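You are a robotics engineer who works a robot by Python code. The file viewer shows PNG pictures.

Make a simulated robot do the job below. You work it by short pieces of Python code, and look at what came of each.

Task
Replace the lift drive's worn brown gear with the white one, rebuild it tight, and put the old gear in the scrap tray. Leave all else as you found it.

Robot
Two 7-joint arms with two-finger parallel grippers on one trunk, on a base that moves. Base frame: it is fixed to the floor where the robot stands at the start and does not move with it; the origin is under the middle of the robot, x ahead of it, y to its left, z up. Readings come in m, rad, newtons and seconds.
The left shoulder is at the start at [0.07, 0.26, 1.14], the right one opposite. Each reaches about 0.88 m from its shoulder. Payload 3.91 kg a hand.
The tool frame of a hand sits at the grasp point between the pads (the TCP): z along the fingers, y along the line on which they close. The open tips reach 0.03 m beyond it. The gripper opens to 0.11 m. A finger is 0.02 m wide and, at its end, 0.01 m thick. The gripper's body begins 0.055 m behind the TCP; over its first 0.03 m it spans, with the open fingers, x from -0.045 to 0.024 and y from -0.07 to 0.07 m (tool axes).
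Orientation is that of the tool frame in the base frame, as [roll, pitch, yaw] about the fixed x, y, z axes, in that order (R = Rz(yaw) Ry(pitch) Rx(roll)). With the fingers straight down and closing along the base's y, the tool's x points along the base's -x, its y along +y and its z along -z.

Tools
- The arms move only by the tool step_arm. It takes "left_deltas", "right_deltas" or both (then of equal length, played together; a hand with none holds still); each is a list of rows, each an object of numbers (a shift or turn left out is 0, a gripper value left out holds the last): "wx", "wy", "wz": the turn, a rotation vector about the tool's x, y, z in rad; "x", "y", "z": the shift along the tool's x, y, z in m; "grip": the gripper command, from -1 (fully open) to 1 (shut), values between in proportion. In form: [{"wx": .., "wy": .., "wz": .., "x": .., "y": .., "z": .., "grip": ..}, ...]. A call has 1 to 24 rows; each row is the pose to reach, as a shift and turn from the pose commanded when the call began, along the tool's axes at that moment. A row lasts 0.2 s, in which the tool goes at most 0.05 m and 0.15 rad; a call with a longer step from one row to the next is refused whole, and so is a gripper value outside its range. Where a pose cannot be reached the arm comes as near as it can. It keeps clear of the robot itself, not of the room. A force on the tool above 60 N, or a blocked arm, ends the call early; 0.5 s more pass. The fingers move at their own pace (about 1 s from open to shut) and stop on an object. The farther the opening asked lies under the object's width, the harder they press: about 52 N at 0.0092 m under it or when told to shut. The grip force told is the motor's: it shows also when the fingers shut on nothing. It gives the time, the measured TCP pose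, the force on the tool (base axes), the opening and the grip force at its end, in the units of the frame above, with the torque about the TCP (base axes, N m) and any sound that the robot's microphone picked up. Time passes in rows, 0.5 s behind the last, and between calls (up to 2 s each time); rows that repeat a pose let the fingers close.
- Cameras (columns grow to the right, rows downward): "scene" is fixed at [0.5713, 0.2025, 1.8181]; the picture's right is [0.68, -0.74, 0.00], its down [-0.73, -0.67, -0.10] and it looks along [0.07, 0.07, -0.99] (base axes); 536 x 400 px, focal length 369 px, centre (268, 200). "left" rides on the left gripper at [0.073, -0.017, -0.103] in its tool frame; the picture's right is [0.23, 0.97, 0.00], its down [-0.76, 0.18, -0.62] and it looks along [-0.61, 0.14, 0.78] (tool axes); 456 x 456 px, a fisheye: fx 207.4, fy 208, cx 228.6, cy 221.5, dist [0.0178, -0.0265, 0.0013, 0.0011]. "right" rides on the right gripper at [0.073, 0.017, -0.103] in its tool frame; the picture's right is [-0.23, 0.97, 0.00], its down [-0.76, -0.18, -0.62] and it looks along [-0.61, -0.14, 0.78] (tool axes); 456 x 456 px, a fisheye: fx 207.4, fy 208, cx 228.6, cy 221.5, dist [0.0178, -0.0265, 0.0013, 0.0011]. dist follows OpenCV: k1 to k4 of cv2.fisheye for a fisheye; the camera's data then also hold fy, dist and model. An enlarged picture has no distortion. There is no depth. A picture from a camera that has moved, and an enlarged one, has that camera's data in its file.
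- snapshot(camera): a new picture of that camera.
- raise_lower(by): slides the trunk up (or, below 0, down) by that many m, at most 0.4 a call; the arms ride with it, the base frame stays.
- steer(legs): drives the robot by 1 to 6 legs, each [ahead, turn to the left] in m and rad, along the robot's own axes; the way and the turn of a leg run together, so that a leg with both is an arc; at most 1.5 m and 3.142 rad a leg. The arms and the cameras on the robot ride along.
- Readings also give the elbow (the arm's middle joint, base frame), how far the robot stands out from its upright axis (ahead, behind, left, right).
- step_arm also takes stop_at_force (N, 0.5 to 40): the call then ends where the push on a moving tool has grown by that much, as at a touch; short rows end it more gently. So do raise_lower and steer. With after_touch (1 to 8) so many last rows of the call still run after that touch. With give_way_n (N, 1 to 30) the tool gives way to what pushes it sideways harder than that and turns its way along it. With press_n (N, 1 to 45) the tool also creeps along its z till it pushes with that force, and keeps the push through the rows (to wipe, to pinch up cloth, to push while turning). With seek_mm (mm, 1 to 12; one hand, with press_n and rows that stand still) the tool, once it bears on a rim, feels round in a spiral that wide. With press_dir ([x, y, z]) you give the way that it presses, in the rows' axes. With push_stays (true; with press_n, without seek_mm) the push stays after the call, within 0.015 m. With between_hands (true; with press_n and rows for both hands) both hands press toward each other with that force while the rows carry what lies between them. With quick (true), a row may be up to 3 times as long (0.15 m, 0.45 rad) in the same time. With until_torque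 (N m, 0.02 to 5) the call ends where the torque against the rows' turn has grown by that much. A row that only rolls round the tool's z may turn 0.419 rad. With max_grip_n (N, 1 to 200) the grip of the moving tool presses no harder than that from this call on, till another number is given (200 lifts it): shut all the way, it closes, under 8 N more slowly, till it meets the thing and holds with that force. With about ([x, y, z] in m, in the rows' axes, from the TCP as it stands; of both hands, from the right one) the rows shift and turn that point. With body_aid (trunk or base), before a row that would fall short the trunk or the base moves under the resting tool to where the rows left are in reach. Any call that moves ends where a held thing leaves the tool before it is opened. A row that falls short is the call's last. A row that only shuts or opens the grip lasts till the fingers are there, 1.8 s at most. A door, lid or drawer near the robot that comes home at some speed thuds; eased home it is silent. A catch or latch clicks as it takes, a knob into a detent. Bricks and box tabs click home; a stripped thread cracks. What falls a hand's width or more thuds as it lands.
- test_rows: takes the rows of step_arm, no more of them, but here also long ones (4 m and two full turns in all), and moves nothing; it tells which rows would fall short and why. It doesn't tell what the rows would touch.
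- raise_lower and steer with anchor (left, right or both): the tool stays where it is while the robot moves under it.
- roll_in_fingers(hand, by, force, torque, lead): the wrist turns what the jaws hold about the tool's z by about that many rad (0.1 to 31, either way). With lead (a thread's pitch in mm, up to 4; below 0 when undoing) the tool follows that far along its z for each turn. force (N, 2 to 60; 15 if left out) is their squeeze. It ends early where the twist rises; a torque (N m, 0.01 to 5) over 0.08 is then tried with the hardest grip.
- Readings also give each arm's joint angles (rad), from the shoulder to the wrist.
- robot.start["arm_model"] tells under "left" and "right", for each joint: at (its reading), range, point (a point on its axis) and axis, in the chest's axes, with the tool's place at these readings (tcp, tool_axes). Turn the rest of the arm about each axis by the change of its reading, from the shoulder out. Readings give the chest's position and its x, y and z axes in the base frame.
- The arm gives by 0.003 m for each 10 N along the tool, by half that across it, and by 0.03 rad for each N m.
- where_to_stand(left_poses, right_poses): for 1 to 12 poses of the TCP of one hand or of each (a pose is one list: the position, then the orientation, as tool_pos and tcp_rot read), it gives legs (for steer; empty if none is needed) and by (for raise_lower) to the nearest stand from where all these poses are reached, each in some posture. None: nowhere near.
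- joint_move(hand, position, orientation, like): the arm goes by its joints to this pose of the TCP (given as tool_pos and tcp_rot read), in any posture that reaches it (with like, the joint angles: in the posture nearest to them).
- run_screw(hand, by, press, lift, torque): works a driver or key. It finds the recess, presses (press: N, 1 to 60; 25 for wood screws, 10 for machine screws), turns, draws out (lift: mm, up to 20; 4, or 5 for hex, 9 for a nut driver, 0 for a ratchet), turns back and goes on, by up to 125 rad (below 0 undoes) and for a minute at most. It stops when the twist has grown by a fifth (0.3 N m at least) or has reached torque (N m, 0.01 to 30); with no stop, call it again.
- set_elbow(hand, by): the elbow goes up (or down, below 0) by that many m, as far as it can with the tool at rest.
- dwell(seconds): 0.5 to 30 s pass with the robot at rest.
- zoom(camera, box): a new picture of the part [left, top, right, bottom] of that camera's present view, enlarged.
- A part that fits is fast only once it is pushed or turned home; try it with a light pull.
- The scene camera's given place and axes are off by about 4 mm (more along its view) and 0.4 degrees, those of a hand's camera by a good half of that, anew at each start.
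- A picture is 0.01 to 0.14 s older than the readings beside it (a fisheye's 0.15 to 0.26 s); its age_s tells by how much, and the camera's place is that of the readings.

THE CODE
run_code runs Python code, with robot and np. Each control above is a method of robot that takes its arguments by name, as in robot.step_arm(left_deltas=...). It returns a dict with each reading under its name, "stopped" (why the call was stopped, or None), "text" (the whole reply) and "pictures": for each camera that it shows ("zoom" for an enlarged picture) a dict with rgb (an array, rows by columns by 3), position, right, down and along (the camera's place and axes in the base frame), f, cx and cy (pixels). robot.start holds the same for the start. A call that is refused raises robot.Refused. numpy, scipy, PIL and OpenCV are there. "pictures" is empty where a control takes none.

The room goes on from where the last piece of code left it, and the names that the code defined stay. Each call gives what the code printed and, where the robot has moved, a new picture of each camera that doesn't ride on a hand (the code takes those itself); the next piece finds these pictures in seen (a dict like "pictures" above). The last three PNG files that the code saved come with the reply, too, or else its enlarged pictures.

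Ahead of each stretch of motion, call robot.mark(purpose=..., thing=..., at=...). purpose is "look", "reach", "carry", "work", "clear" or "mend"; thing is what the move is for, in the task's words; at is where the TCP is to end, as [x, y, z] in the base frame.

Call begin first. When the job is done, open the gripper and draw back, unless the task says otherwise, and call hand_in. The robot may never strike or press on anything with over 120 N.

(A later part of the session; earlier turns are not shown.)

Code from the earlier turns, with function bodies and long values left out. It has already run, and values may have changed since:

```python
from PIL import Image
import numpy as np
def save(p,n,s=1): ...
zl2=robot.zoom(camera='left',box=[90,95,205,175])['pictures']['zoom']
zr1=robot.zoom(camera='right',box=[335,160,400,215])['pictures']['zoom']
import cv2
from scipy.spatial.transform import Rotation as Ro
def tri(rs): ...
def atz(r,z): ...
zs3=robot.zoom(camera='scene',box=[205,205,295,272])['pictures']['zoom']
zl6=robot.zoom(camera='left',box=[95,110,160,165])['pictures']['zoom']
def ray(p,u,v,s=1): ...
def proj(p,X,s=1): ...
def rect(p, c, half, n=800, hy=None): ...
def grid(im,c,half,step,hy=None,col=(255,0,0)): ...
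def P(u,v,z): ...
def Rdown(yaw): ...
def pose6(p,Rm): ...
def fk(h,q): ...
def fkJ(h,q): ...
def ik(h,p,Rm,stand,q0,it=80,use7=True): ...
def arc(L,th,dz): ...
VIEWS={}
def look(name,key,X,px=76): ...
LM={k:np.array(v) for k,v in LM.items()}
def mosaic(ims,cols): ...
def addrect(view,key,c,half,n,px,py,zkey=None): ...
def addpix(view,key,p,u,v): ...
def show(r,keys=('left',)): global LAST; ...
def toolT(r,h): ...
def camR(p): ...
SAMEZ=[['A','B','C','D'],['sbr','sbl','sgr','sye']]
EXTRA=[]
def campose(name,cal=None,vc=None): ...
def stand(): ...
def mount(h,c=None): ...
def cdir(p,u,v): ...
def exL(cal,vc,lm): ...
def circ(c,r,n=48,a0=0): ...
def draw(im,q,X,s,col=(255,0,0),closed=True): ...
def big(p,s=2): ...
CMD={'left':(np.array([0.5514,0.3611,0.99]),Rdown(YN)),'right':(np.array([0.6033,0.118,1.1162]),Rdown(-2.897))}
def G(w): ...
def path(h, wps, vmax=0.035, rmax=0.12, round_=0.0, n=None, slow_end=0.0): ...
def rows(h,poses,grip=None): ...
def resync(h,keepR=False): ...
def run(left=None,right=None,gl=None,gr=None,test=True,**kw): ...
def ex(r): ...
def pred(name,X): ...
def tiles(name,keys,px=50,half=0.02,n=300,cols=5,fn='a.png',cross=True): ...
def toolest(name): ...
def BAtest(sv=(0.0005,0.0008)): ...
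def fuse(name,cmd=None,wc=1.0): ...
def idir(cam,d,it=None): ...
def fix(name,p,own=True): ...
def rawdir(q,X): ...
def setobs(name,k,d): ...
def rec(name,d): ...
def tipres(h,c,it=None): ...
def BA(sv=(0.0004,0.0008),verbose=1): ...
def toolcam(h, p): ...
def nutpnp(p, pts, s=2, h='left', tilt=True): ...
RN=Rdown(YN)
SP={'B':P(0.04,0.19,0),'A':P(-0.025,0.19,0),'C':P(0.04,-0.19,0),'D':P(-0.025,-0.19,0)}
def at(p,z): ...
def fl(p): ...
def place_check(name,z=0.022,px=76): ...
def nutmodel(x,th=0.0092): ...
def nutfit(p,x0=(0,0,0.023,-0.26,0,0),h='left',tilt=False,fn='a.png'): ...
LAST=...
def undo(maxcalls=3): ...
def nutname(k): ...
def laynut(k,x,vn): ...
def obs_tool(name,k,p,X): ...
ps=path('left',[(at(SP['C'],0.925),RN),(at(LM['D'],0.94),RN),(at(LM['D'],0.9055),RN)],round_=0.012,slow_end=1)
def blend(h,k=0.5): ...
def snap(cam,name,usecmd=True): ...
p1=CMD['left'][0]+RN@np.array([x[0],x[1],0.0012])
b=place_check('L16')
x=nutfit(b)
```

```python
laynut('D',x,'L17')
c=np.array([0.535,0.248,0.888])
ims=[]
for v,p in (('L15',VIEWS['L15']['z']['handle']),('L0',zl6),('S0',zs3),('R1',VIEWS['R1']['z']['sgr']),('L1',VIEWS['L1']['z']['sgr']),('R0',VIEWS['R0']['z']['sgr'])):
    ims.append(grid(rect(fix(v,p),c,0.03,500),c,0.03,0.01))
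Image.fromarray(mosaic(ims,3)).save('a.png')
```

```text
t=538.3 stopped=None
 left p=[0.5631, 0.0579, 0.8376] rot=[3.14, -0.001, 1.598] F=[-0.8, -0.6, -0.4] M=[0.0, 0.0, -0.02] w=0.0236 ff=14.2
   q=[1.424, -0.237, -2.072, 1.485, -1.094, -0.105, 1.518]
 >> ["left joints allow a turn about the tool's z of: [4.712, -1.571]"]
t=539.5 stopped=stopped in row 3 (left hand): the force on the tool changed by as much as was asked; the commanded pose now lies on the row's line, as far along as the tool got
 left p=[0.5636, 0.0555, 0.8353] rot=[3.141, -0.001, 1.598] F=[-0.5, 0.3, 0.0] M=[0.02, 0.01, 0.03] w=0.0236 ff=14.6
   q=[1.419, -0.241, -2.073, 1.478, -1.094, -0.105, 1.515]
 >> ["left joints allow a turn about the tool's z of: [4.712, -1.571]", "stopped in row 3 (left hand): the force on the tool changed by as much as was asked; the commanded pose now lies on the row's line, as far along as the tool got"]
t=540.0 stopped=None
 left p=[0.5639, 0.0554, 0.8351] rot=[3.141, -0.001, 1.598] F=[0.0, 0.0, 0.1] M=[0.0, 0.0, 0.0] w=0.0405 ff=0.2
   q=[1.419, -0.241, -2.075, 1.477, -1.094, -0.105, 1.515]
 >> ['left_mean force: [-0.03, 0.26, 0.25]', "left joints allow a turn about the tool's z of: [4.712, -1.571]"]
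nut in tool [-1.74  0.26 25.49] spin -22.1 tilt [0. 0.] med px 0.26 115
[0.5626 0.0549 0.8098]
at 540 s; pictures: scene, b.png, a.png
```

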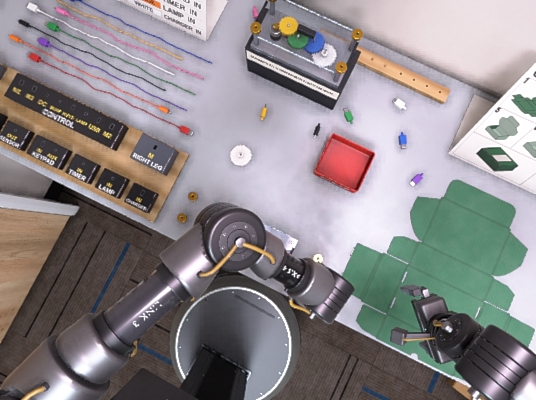

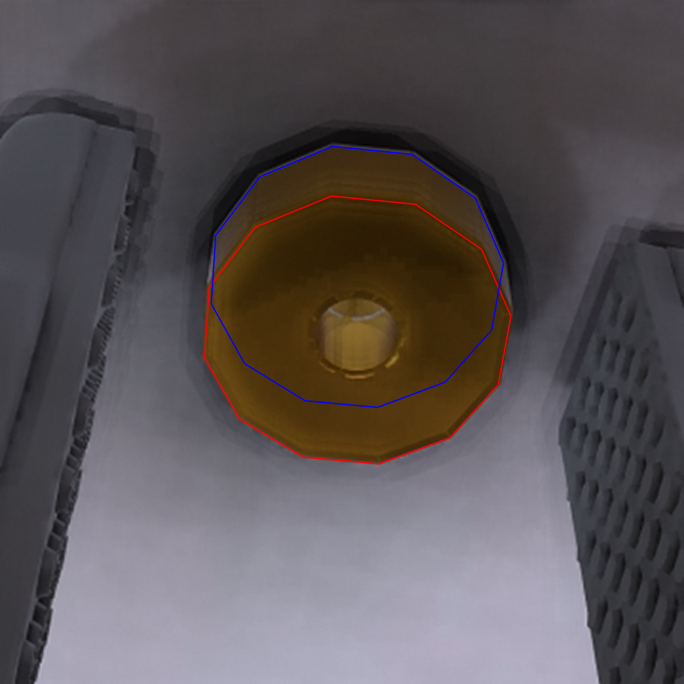

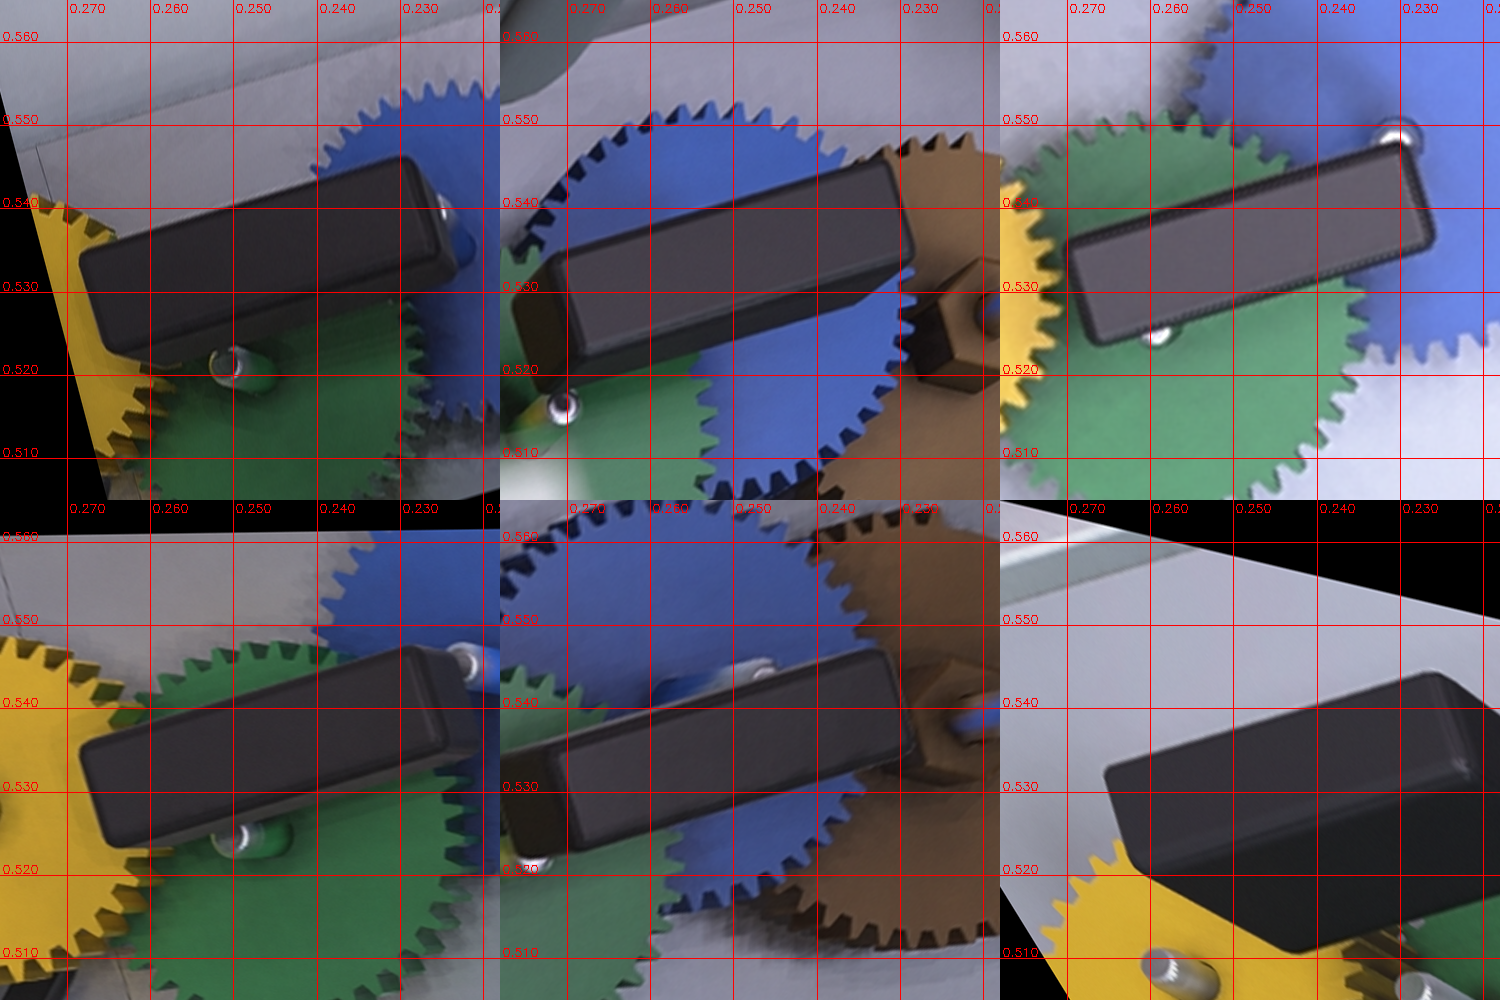

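```python
O=at(np.mean([LM[k] for k in 'ABCD'],0),0); d=(LM['A']+LM['B']-LM['C']-LM['D']); ang=np.arctan2(d[1],d[0])-np.pi/2
U=np.array([np.cos(ang),np.sin(ang),0]); V=np.array([-np.sin(ang),np.cos(ang),0]); YW=ang+np.pi/2; RW=Rdown(YW)
print(O,np.degrees(ang),{k:np.round([(LM[k]-O)@U,(LM[k]-O)@V],4) for k in LM})
blend('left',0.7)
robot.mark(purpose='reach',thing='cover of the lift drive',at=fl(at(O,0.9045)))
p0=CMD['left'][0]
ps=path('left',[(at(p0,0.94),RN),(at(O,0.945),RW),(at(O,0.9045),RW)],round_=0.015,slow_end=1)
r=run(left=ps,gl=[G(0.040)]*5+[G(0.032)]); blend('left')
b=place_check('L18',0.02,100); save(VIEWS['L18']['full'],'b.png',2); save(b,'c.png',1.6)
for k in 'ABCD': LM['t'+k]=at(LM[k],0.8787)
tiles('L18',['tA','tB','sye'],50,n=500,half=0.02)
```

```text
[0.5356 0.2483 0.    ] 16.58485135266276 {'A': array([-0.0441,  0.1082]), 'B': array([0.0441, 0.1082]), 'C': array([ 0.0441, -0.1083]), 'D': array([-0.0441, -0.1081]), 'sbr': array([-0.0074, -0.0562]), 'sbl': array([ 0.0061, -0.0196]), 'sgr': array([-0.0069,  0.0154]), 'sye': array([0.0064, 0.0478]), 'wh': array([0.2005, 0.1204])}
t=543.7 stopped=None
 left p=[0.5359, 0.2494, 0.9033] rot=[-3.138, 0.001, 1.86] F=[0.5, -0.5, 0.0] M=[0.02, -0.02, -0.01] w=0.0319 ff=0.1
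   q=[1.559, 0.302, -2.0, 1.984, -1.173, -0.18, 1.693]
 >> ["left joints allow a turn about the tool's z of: [4.712, -1.222]"]
at 544 s; pictures: scene, b.png, c.png
```

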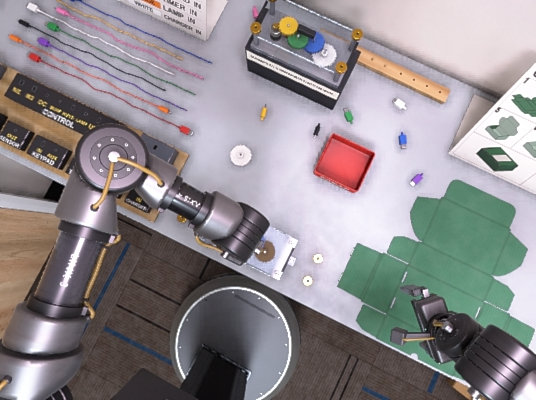

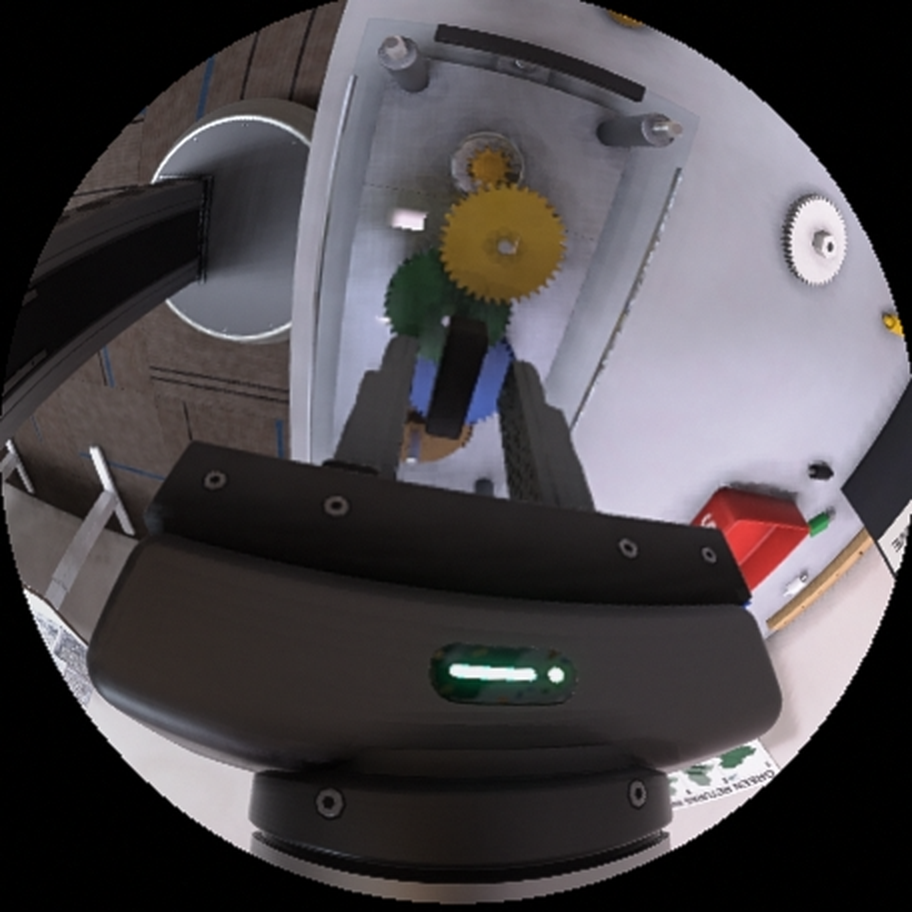

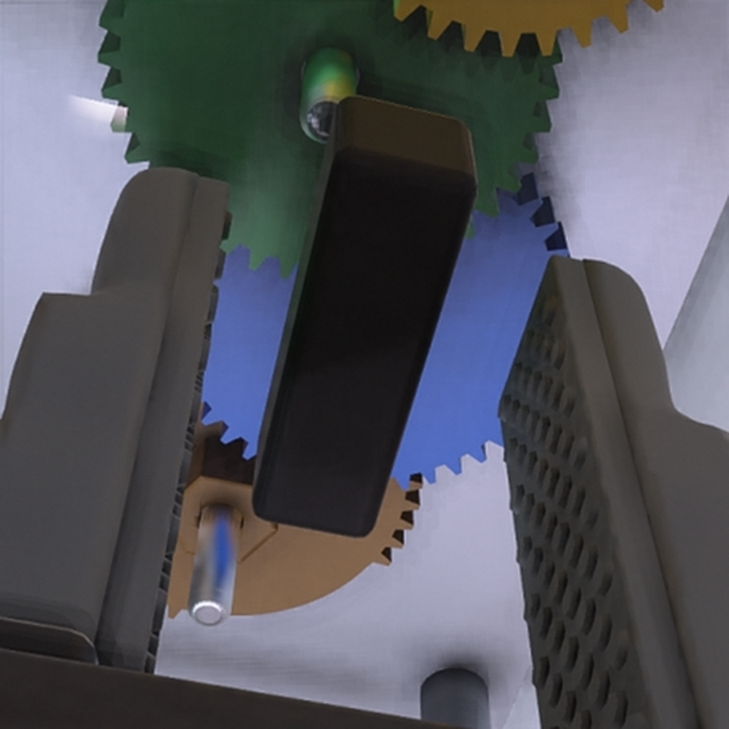

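```python
tiles('L18',['tA','tB','sye'],50,n=500,half=0.02,cols=3)
zz=VIEWS['L18']['z']; Image.fromarray(mosaic([big(zz['tA'],1.8),big(zz['tB'],1.8)],2)).save('b.png')
```

```text
at 544 s; pictures: a.png, b.png
```

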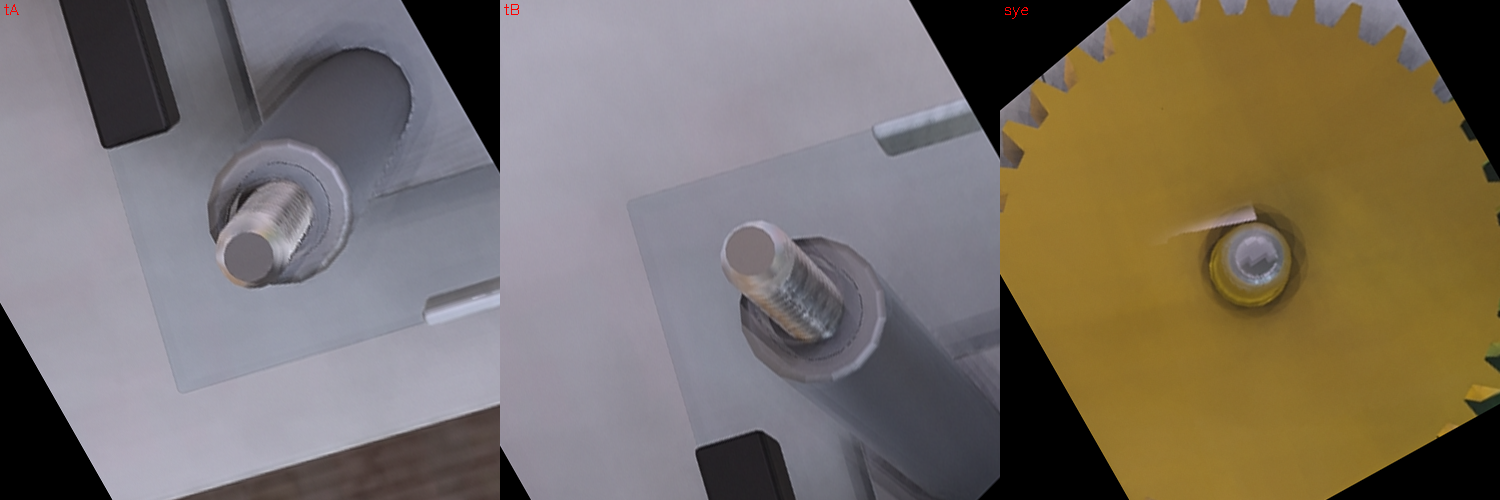

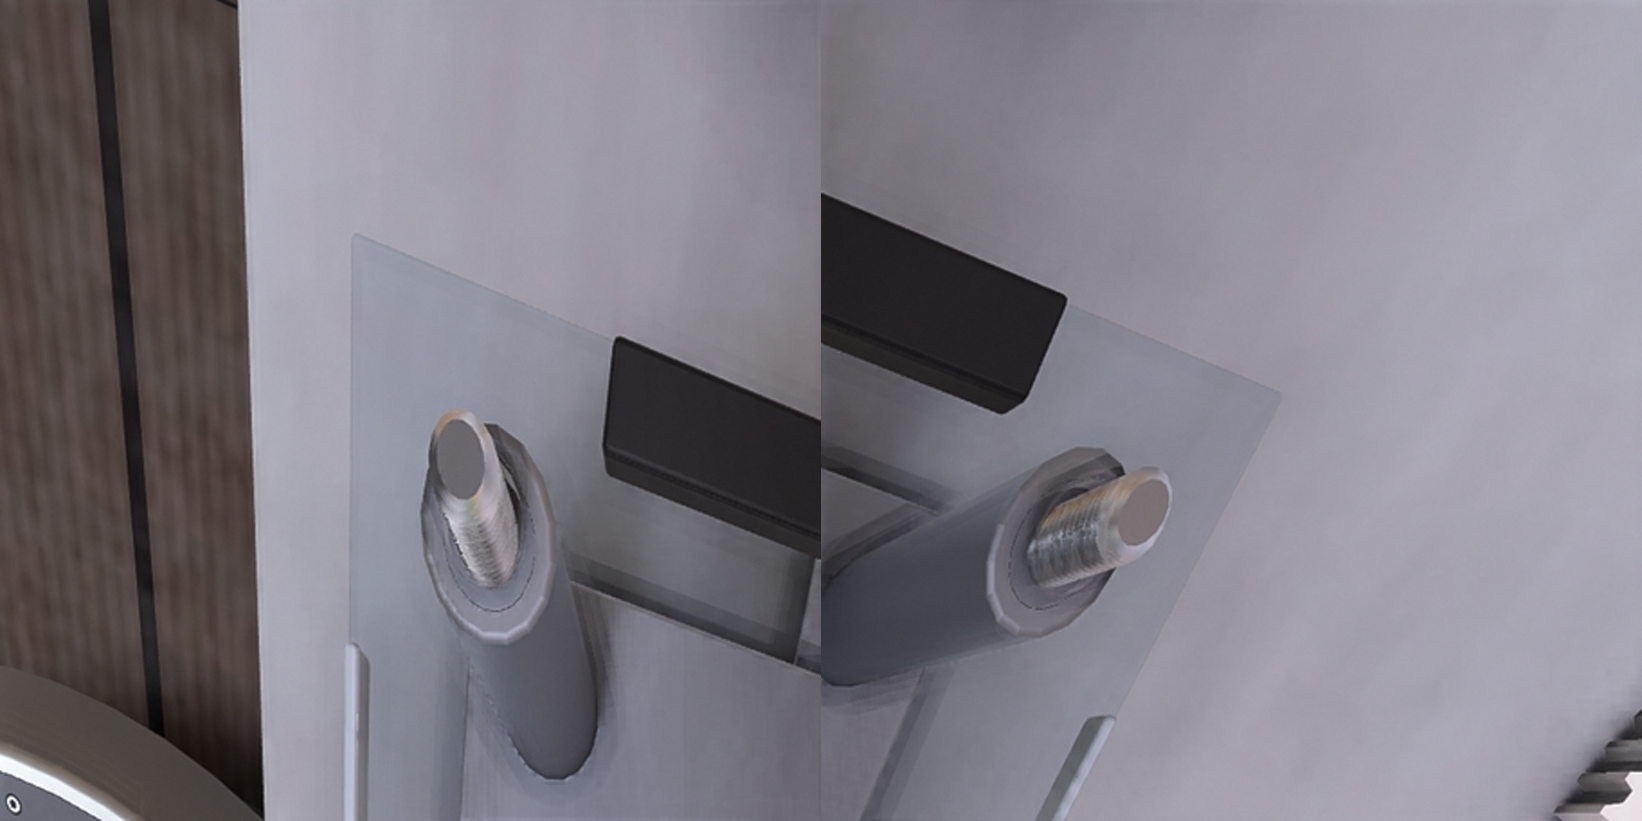

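```python
rec('L18',{'tA':(248,257),'tB':(751,251),'sye':(1258,257)})
robot.mark(purpose='reach',thing='cover of the lift drive',at=fl(CMD['left'][0]))
r=run(left=[CMD['left']],gl=1.0,max_grip_n=30)
b=place_check('L19',0.02,100); tiles('L19',['tA','tB','sye'],50,n=500,half=0.02,cols=3)
PC=P(0.15,-0.135,0)
robot.mark(purpose='carry',thing='cover of the lift drive',at=fl(at(PC,0.84)))
p0,R0=CMD['left']; COV0=(p0.copy(),R0.copy(),LAST['left_tool_pos'])
r=run(left=[(p0+[0,0,d],R0) for d in (0.002,0.006,0.012,0.02)],stop_at_force=8)
b2=place_check('L20',0.02,100); tiles('L20',['tA','tB','sye'],50,n=500,half=0.02,cols=3,fn='b.png'); Image.fromarray(mosaic([b['rgb'],b2['rgb'],VIEWS['L20']['full']['rgb']],3)).save('c.png')
```

```text
t=545.1 stopped=None
 left p=[0.5364, 0.2494, 0.9039] rot=[-3.138, 0.001, 1.858] F=[-0.1, -0.5, -0.7] M=[0.12, 0.0, -0.02] w=0.0135 ff=30.4
   q=[1.559, 0.304, -2.0, 1.984, -1.175, -0.178, 1.693]
 >> ['left_mean force: [-0.24, 0.31, 0.48]', "left joints allow a turn about the tool's z of: [4.712, -1.222]"]
t=546.5 stopped=None
 left p=[0.5362, 0.2497, 0.9234] rot=[-3.138, 0.001, 1.858] F=[-0.2, 0.0, -1.3] M=[-0.04, -0.04, 0.02] w=0.0134 ff=30.2
   q=[1.595, 0.309, -1.977, 2.018, -1.197, -0.145, 1.719]
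 >> ["left joints allow a turn about the tool's z of: [4.712, -1.222]"]
at 546 s; pictures: scene, a.png, b.png, c.png
```

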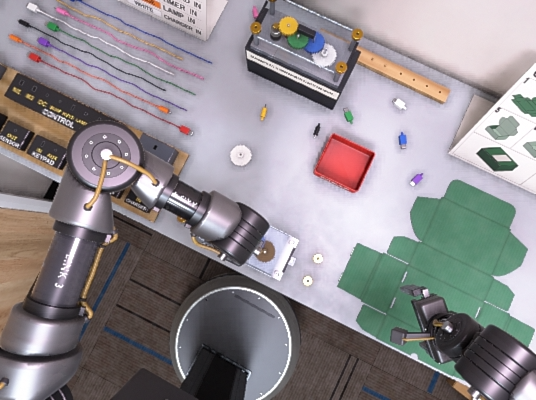

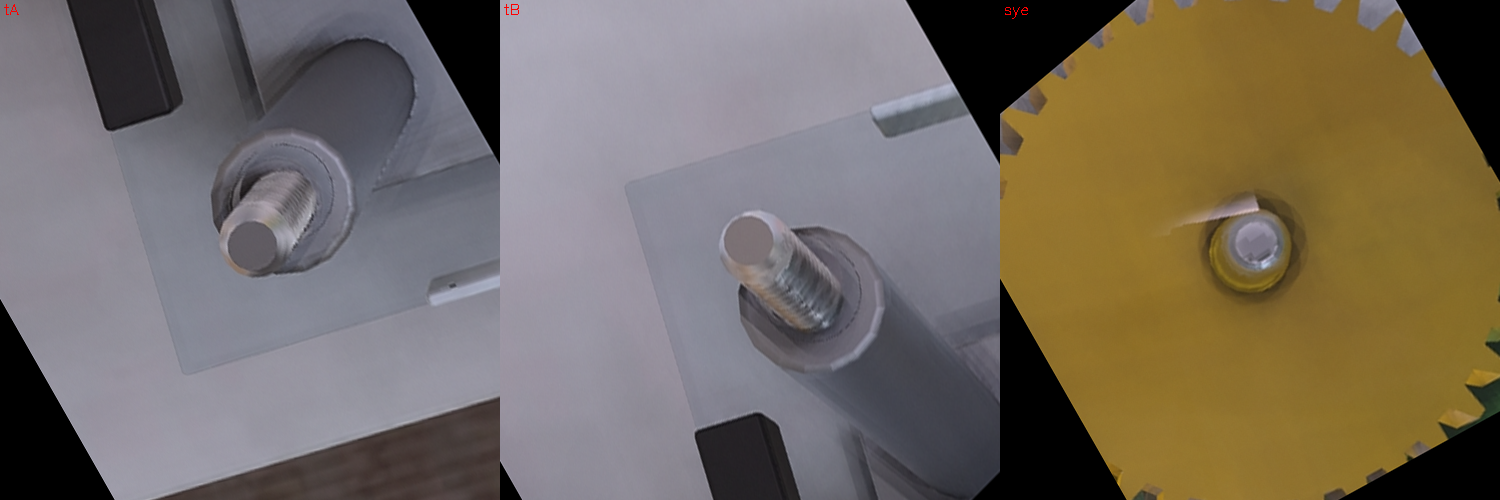

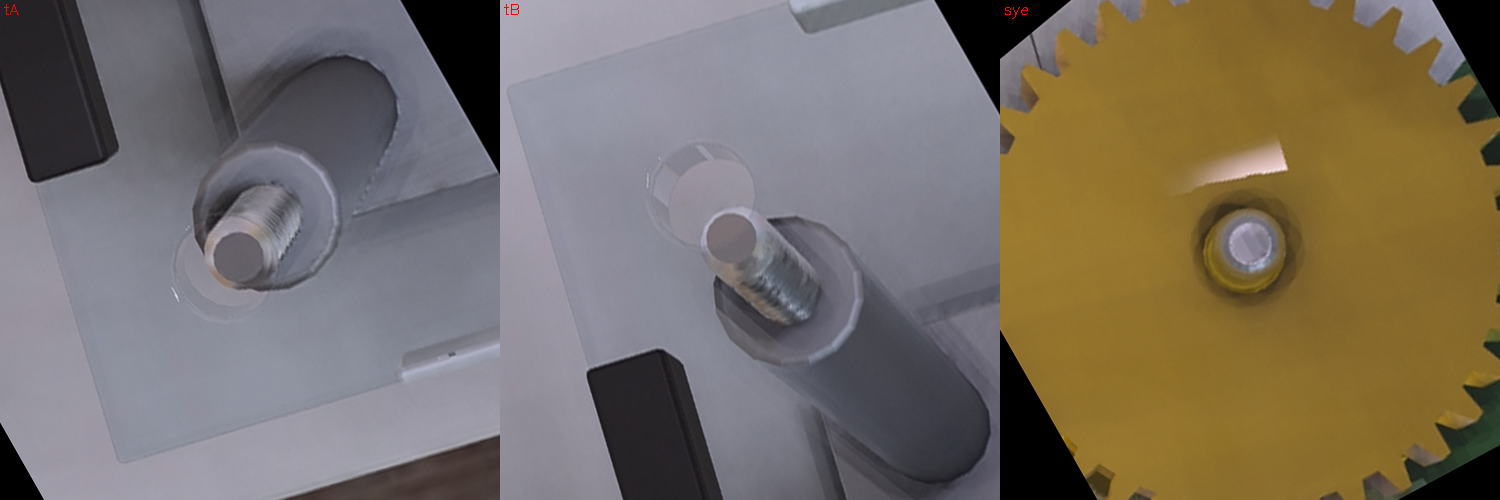

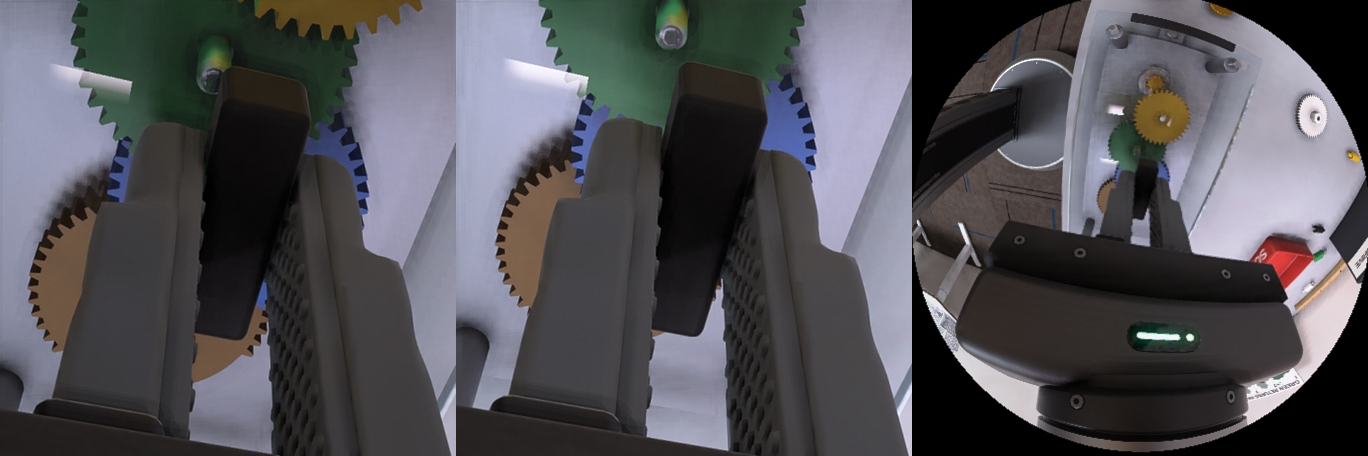

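```python
rec('L19',{'tA':(252,246),'tB':(748,240),'sye':(1256,240)}); rec('L20',{'tA':(238,258),'tB':(731,238),'sye':(1250,243)})
blend('left')
p0,R0=CMD['left']
ps=path('left',[(at(p0,0.935),RW),(at(PC,0.93),RW),(at(PC,0.845),RW)],round_=0.01,slow_end=1,vmax=0.03)
run(left=ps); blend('left')
r=run(left=[(at(PC,z),RW) for z in (0.843,0.841,0.839,0.837,0.835,0.833)],stop_at_force=4)
b=place_check('L21',0.02,100); save(VIEWS['L21']['full'],'b.png',2)
```

```text
t=549.4 stopped=None
 left p=[0.7181, 0.1607, 0.8472] rot=[3.136, 0.0, 1.858] F=[0.4, 0.2, -1.2] M=[-0.03, 0.0, -0.01] w=0.0134 ff=30.2
   q=[1.433, -0.195, -2.135, 0.871, -1.059, 0.22, 1.21]
 >> ["left joints allow a turn about the tool's z of: [4.538, -2.269]"]
t=551.2 stopped=stopped in row 6 (left hand): the force on the tool changed by as much as was asked; the commanded pose now lies on the row's line, as far along as the tool got
 left p=[0.7177, 0.162, 0.8369] rot=[3.141, 0.001, 1.859] F=[0.2, 0.7, -1.4] M=[-0.02, 0.01, 0.0] w=0.0134 ff=30.2
   q=[1.41, -0.206, -2.145, 0.836, -1.051, 0.227, 1.192]
 >> ["left joints allow a turn about the tool's z of: [4.538, -3.142]", "stopped in row 6 (left hand): the force on the tool changed by as much as was asked; the commanded pose now lies on the row's line, as far along as the tool got"]
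at 551 s; pictures: scene, b.png
```

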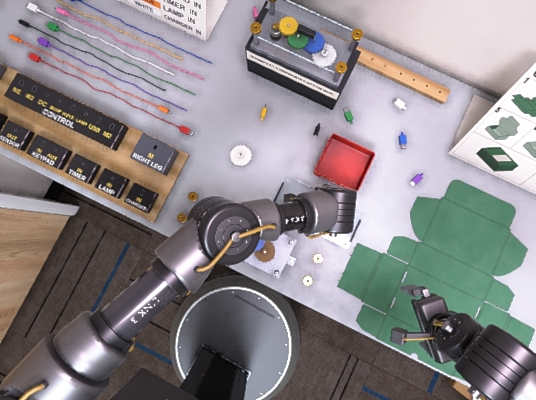

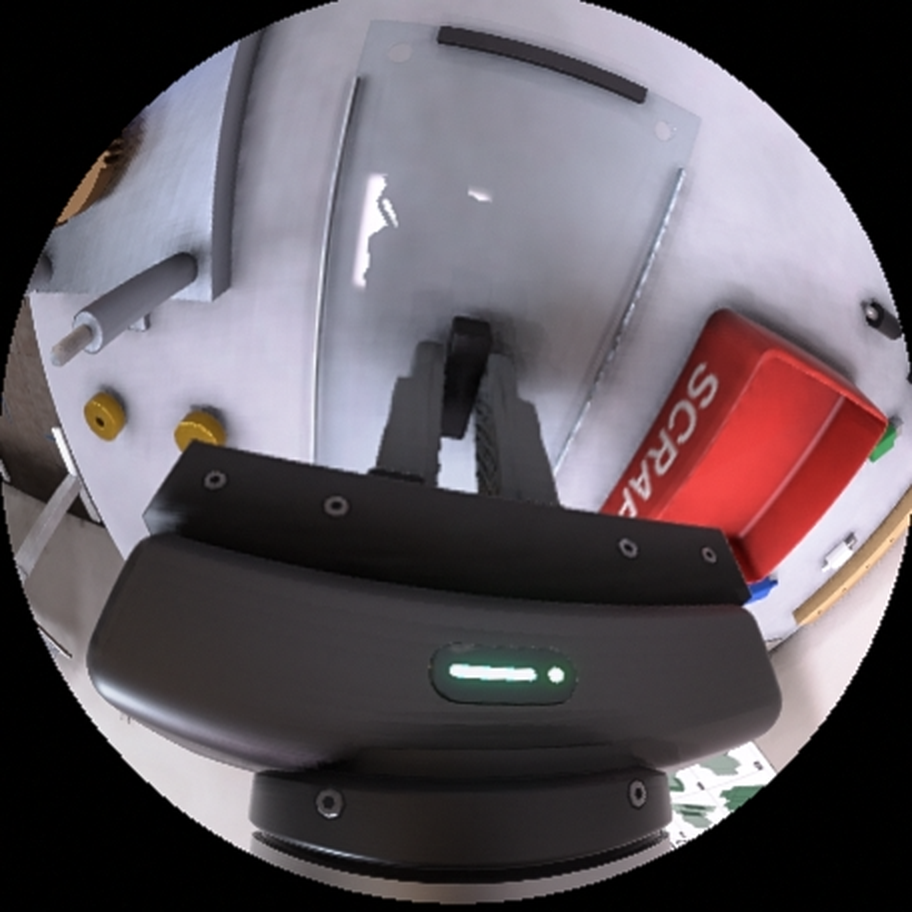

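```python
CMD['left']=(np.array([0.7178,0.1617,0.8369]),RW)
SAMEZ.append(['tA','tB','tC','tD'])
EXTRA[:]=[lambda cal,vc,lm:np.concatenate([(lm['t'+k][:2]-lm[k][:2])/0.0001 for k in 'ABCD' if 't'+k in lm])]
BA()
GE={'ye':dict(s='sye',r=0.0252,z=0.8586),'gr':dict(s='sgr',r=0.0276,z=0.8495),'bl':dict(s='sbl',r=0.030,z=0.8415),'br':dict(s='sbr',r=0.0312,z=0.834)}
def overlay(v,p,s=1.6,th=0.007):
    q=fix(v,p); im=big(p,s)
    for g in GE.values():
        draw(im,q,circ(at(LM[g['s']],g['z']),g['r'],90),s); draw(im,q,circ(at(LM[g['s']],g['z']),0.0032),s); draw(im,q,circ(at(LM[g['s']],g['z']-th),g['r'],90),s,(0,255,255))
    return im
ims=[overlay('R0',VIEWS['R0']['z']['sgr']),overlay('R0',zr1),overlay('L0',zl2),overlay('S0',zs3,1.36)]
Image.fromarray(mosaic(ims,2)).save('a.png')
```

```text
rms mm 0.113 []
left [-0.6   1.69 -1.97 -4.28 -0.3  -2.43] +- [0.3  0.4  0.69 1.59 1.32 1.2 ] [-0.0007  0.0004 -0.0016]
right [ 0.21 -4.46  0.78  0.65  4.66  3.92] +- [0.88 0.73 1.07 2.22 1.53 1.33] [-0.0064  0.0004 -0.0011]
scene [-6.04 -1.42  1.6   5.99 -2.76 -1.35] +- [3.12 2.15 3.2  3.68 4.97 1.69] [-0.0028  0.0063 -0.0022]
A [0.4625 0.3393 0.8824] [0.28 0.3  0.67]
B [0.5471 0.3645 0.8824] [0.28 0.3  0.66]
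C [0.6089 0.157  0.8823] [0.36 0.42 0.67]
D [0.5244 0.132  0.8822] [0.35 0.42 0.66]
sbl [0.5472 0.2311 0.8618] [0.3  0.35 0.68]
sbr [0.5447 0.1922 0.8617] [0.31 0.37 0.68]
sgr [0.5247 0.2609 0.8617] [0.28 0.33 0.68]
sye [0.5282 0.2958 0.8617] [0.27 0.3  0.68]
tA [0.4625 0.3394 0.8799] [0.29 0.32 0.76]
tB [0.547  0.3645 0.8799] [0.29 0.31 0.76]
wh [0.6935 0.4208 0.8151] [0.46 0.41 0.83]
at 551 s; pictures: a.png
```

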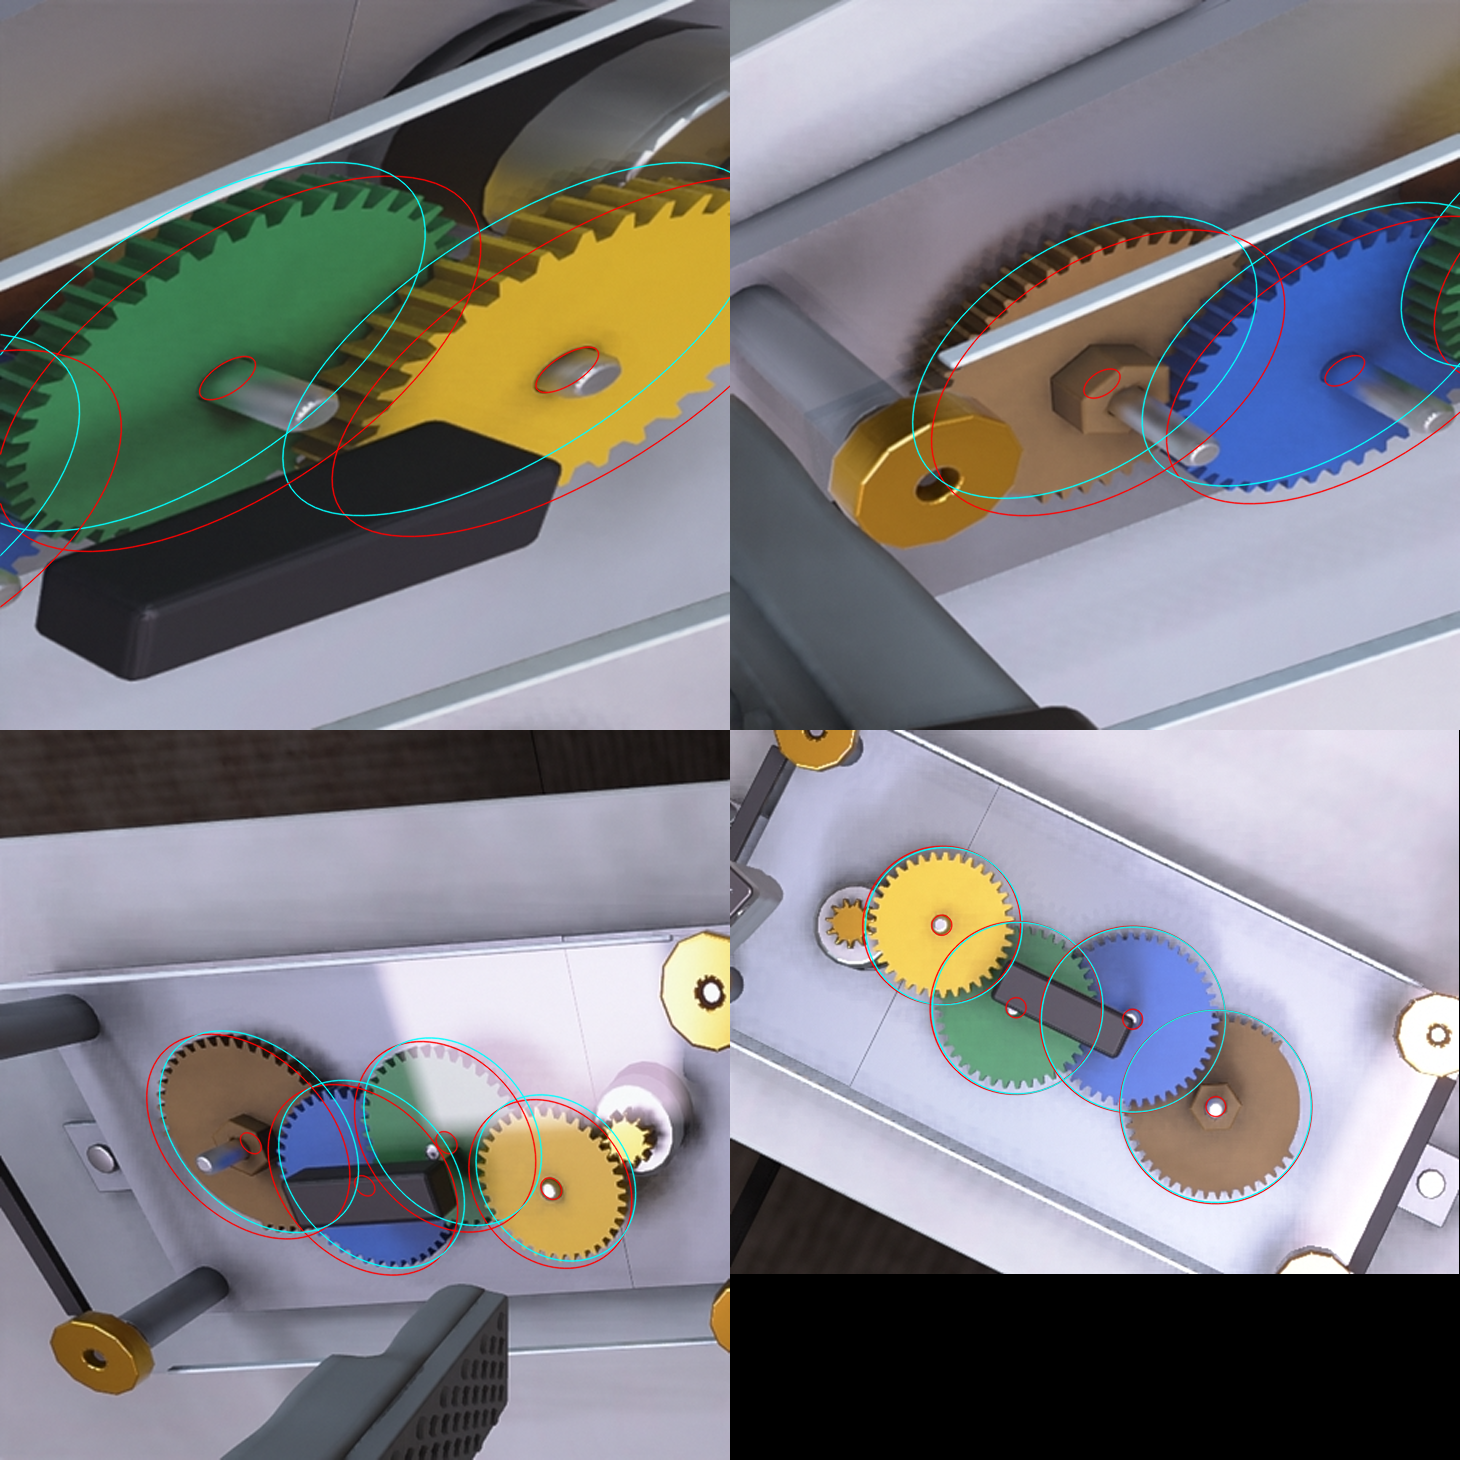

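```python
GE={'ye':dict(s='sye',r=0.0232,z=0.8587),'gr':dict(s='sgr',r=0.0256,z=0.8497),'bl':dict(s='sbl',r=0.0281,z=0.8407),'br':dict(s='sbr',r=0.0298,z=0.8317)}
def polar(q,c,r0,r1,na=1440,nr=40):
    a=np.arange(na)*2*np.pi/na; rr=np.linspace(r0,r1,nr); A,Rr=np.meshgrid(a,rr)
    X=np.stack([c[0]+Rr*np.cos(A),c[1]+Rr*np.sin(A),np.full(A.shape,c[2])],-1).reshape(-1,3); uv=proj(q,X)-0.5
    return cv2.remap(q['rgb'],uv[:,0].reshape(A.shape).astype('f4'),uv[:,1].reshape(A.shape).astype('f4'),cv2.INTER_CUBIC)
q=fix('S0',zs3); ims=[]
for k,g in GE.items():
    im=polar(q,at(LM[g['s']],g['z']),g['r']-0.005,g['r']+0.002,nr=71); s=im[35:42].astype(float).mean((0,2)); F=np.abs(np.fft.rfft(s-s.mean())); print(k,25+F[25:70].argmax())
    im[50]=[255,0,0]; ims.append(im)
Image.fromarray(mosaic(ims,1)).save('b.png')
ims=[overlay('R0',VIEWS['R0']['z']['sgr'],th=0.008),overlay('R0',zr1,th=0.008)]
Image.fromarray(mosaic(ims,2)).save('a.png')
```

```text
ye 35
gr 39
bl 42
br 45
at 551 s; pictures: b.png, a.png
```

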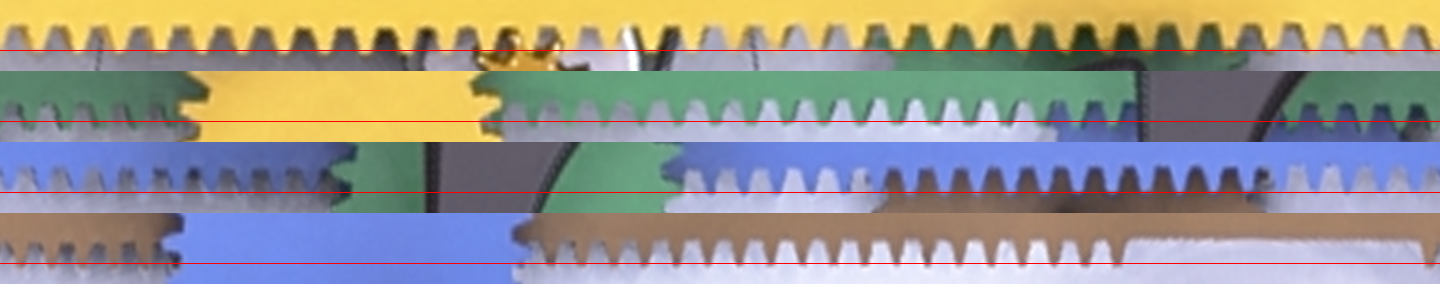

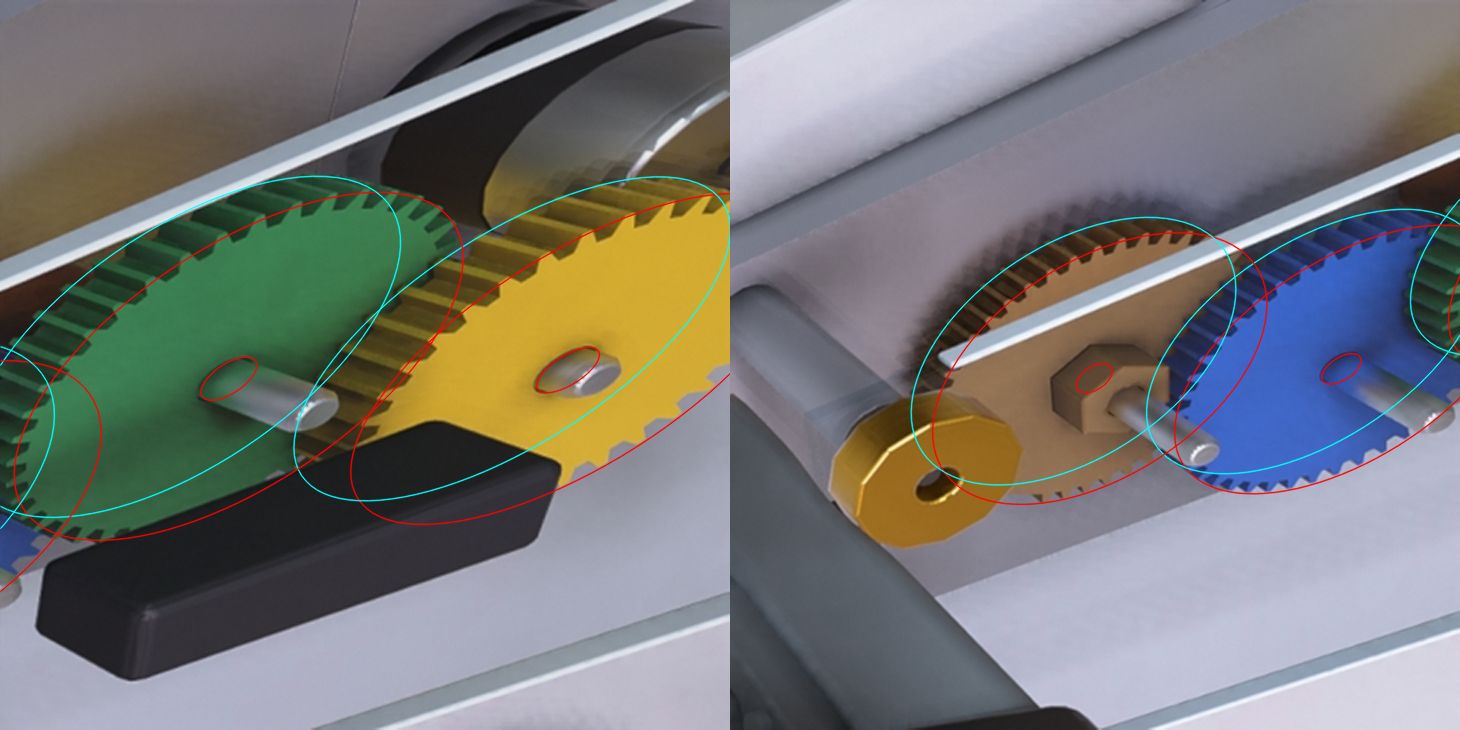

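```python
GE['ye']['n']=35;GE['gr']['n']=39;GE['bl']['n']=43;GE['br']['n']=46
robot.mark(purpose='clear',thing='cover of the lift drive',at=fl(CMD['left'][0]))
r=run(left=[CMD['left']],gl=G(0.032)); blend('left'); COV1=(CMD['left'][0].copy(),CMD['left'][1].copy())
b=place_check('L22',0.02,100)
g=GE['ye']; s=LM[g['s']]
robot.mark(purpose='reach',thing='yellow gear',at=fl(at(s,0.8825)))
p0=CMD['left'][0]
ps=path('left',[(at(p0,0.925),RW),(at(s,0.94),RW),(at(s,0.8825),RW)],round_=0.015,slow_end=1)
r=run(left=ps,gl=[G(0.032)]*3+[G(0.062)]); blend('left')
b=place_check('L23',0.024,130); save(b,'b.png',2); save(VIEWS['L23']['full'],'c.png',2)
tiles('L23',['tA','tB','sye'],50,n=500,half=0.02,cols=3)
```

```text
t=551.8 stopped=None
 left p=[0.7179, 0.1619, 0.8368] rot=[3.141, 0.001, 1.859] F=[0.6, 0.9, 0.2] M=[-0.01, -0.02, -0.01] w=0.0321 ff=0.0
   q=[1.41, -0.208, -2.147, 0.831, -1.051, 0.23, 1.19]
 >> ['left_mean force: [-0.38, -0.05, -0.47]', "left joints allow a turn about the tool's z of: [4.538, -3.142]"]
t=555.3 stopped=None
 left p=[0.5293, 0.2958, 0.8848] rot=[3.139, 0.002, 1.859] F=[-0.4, 0.5, 0.2] M=[-0.03, -0.02, -0.01] w=0.0621 ff=0.1
   q=[1.513, 0.426, -2.021, 1.981, -1.148, -0.236, 1.56]
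 >> ["left joints allow a turn about the tool's z of: [4.538, -1.396]"]
at 555 s; pictures: scene, b.png, c.png, a.png
```

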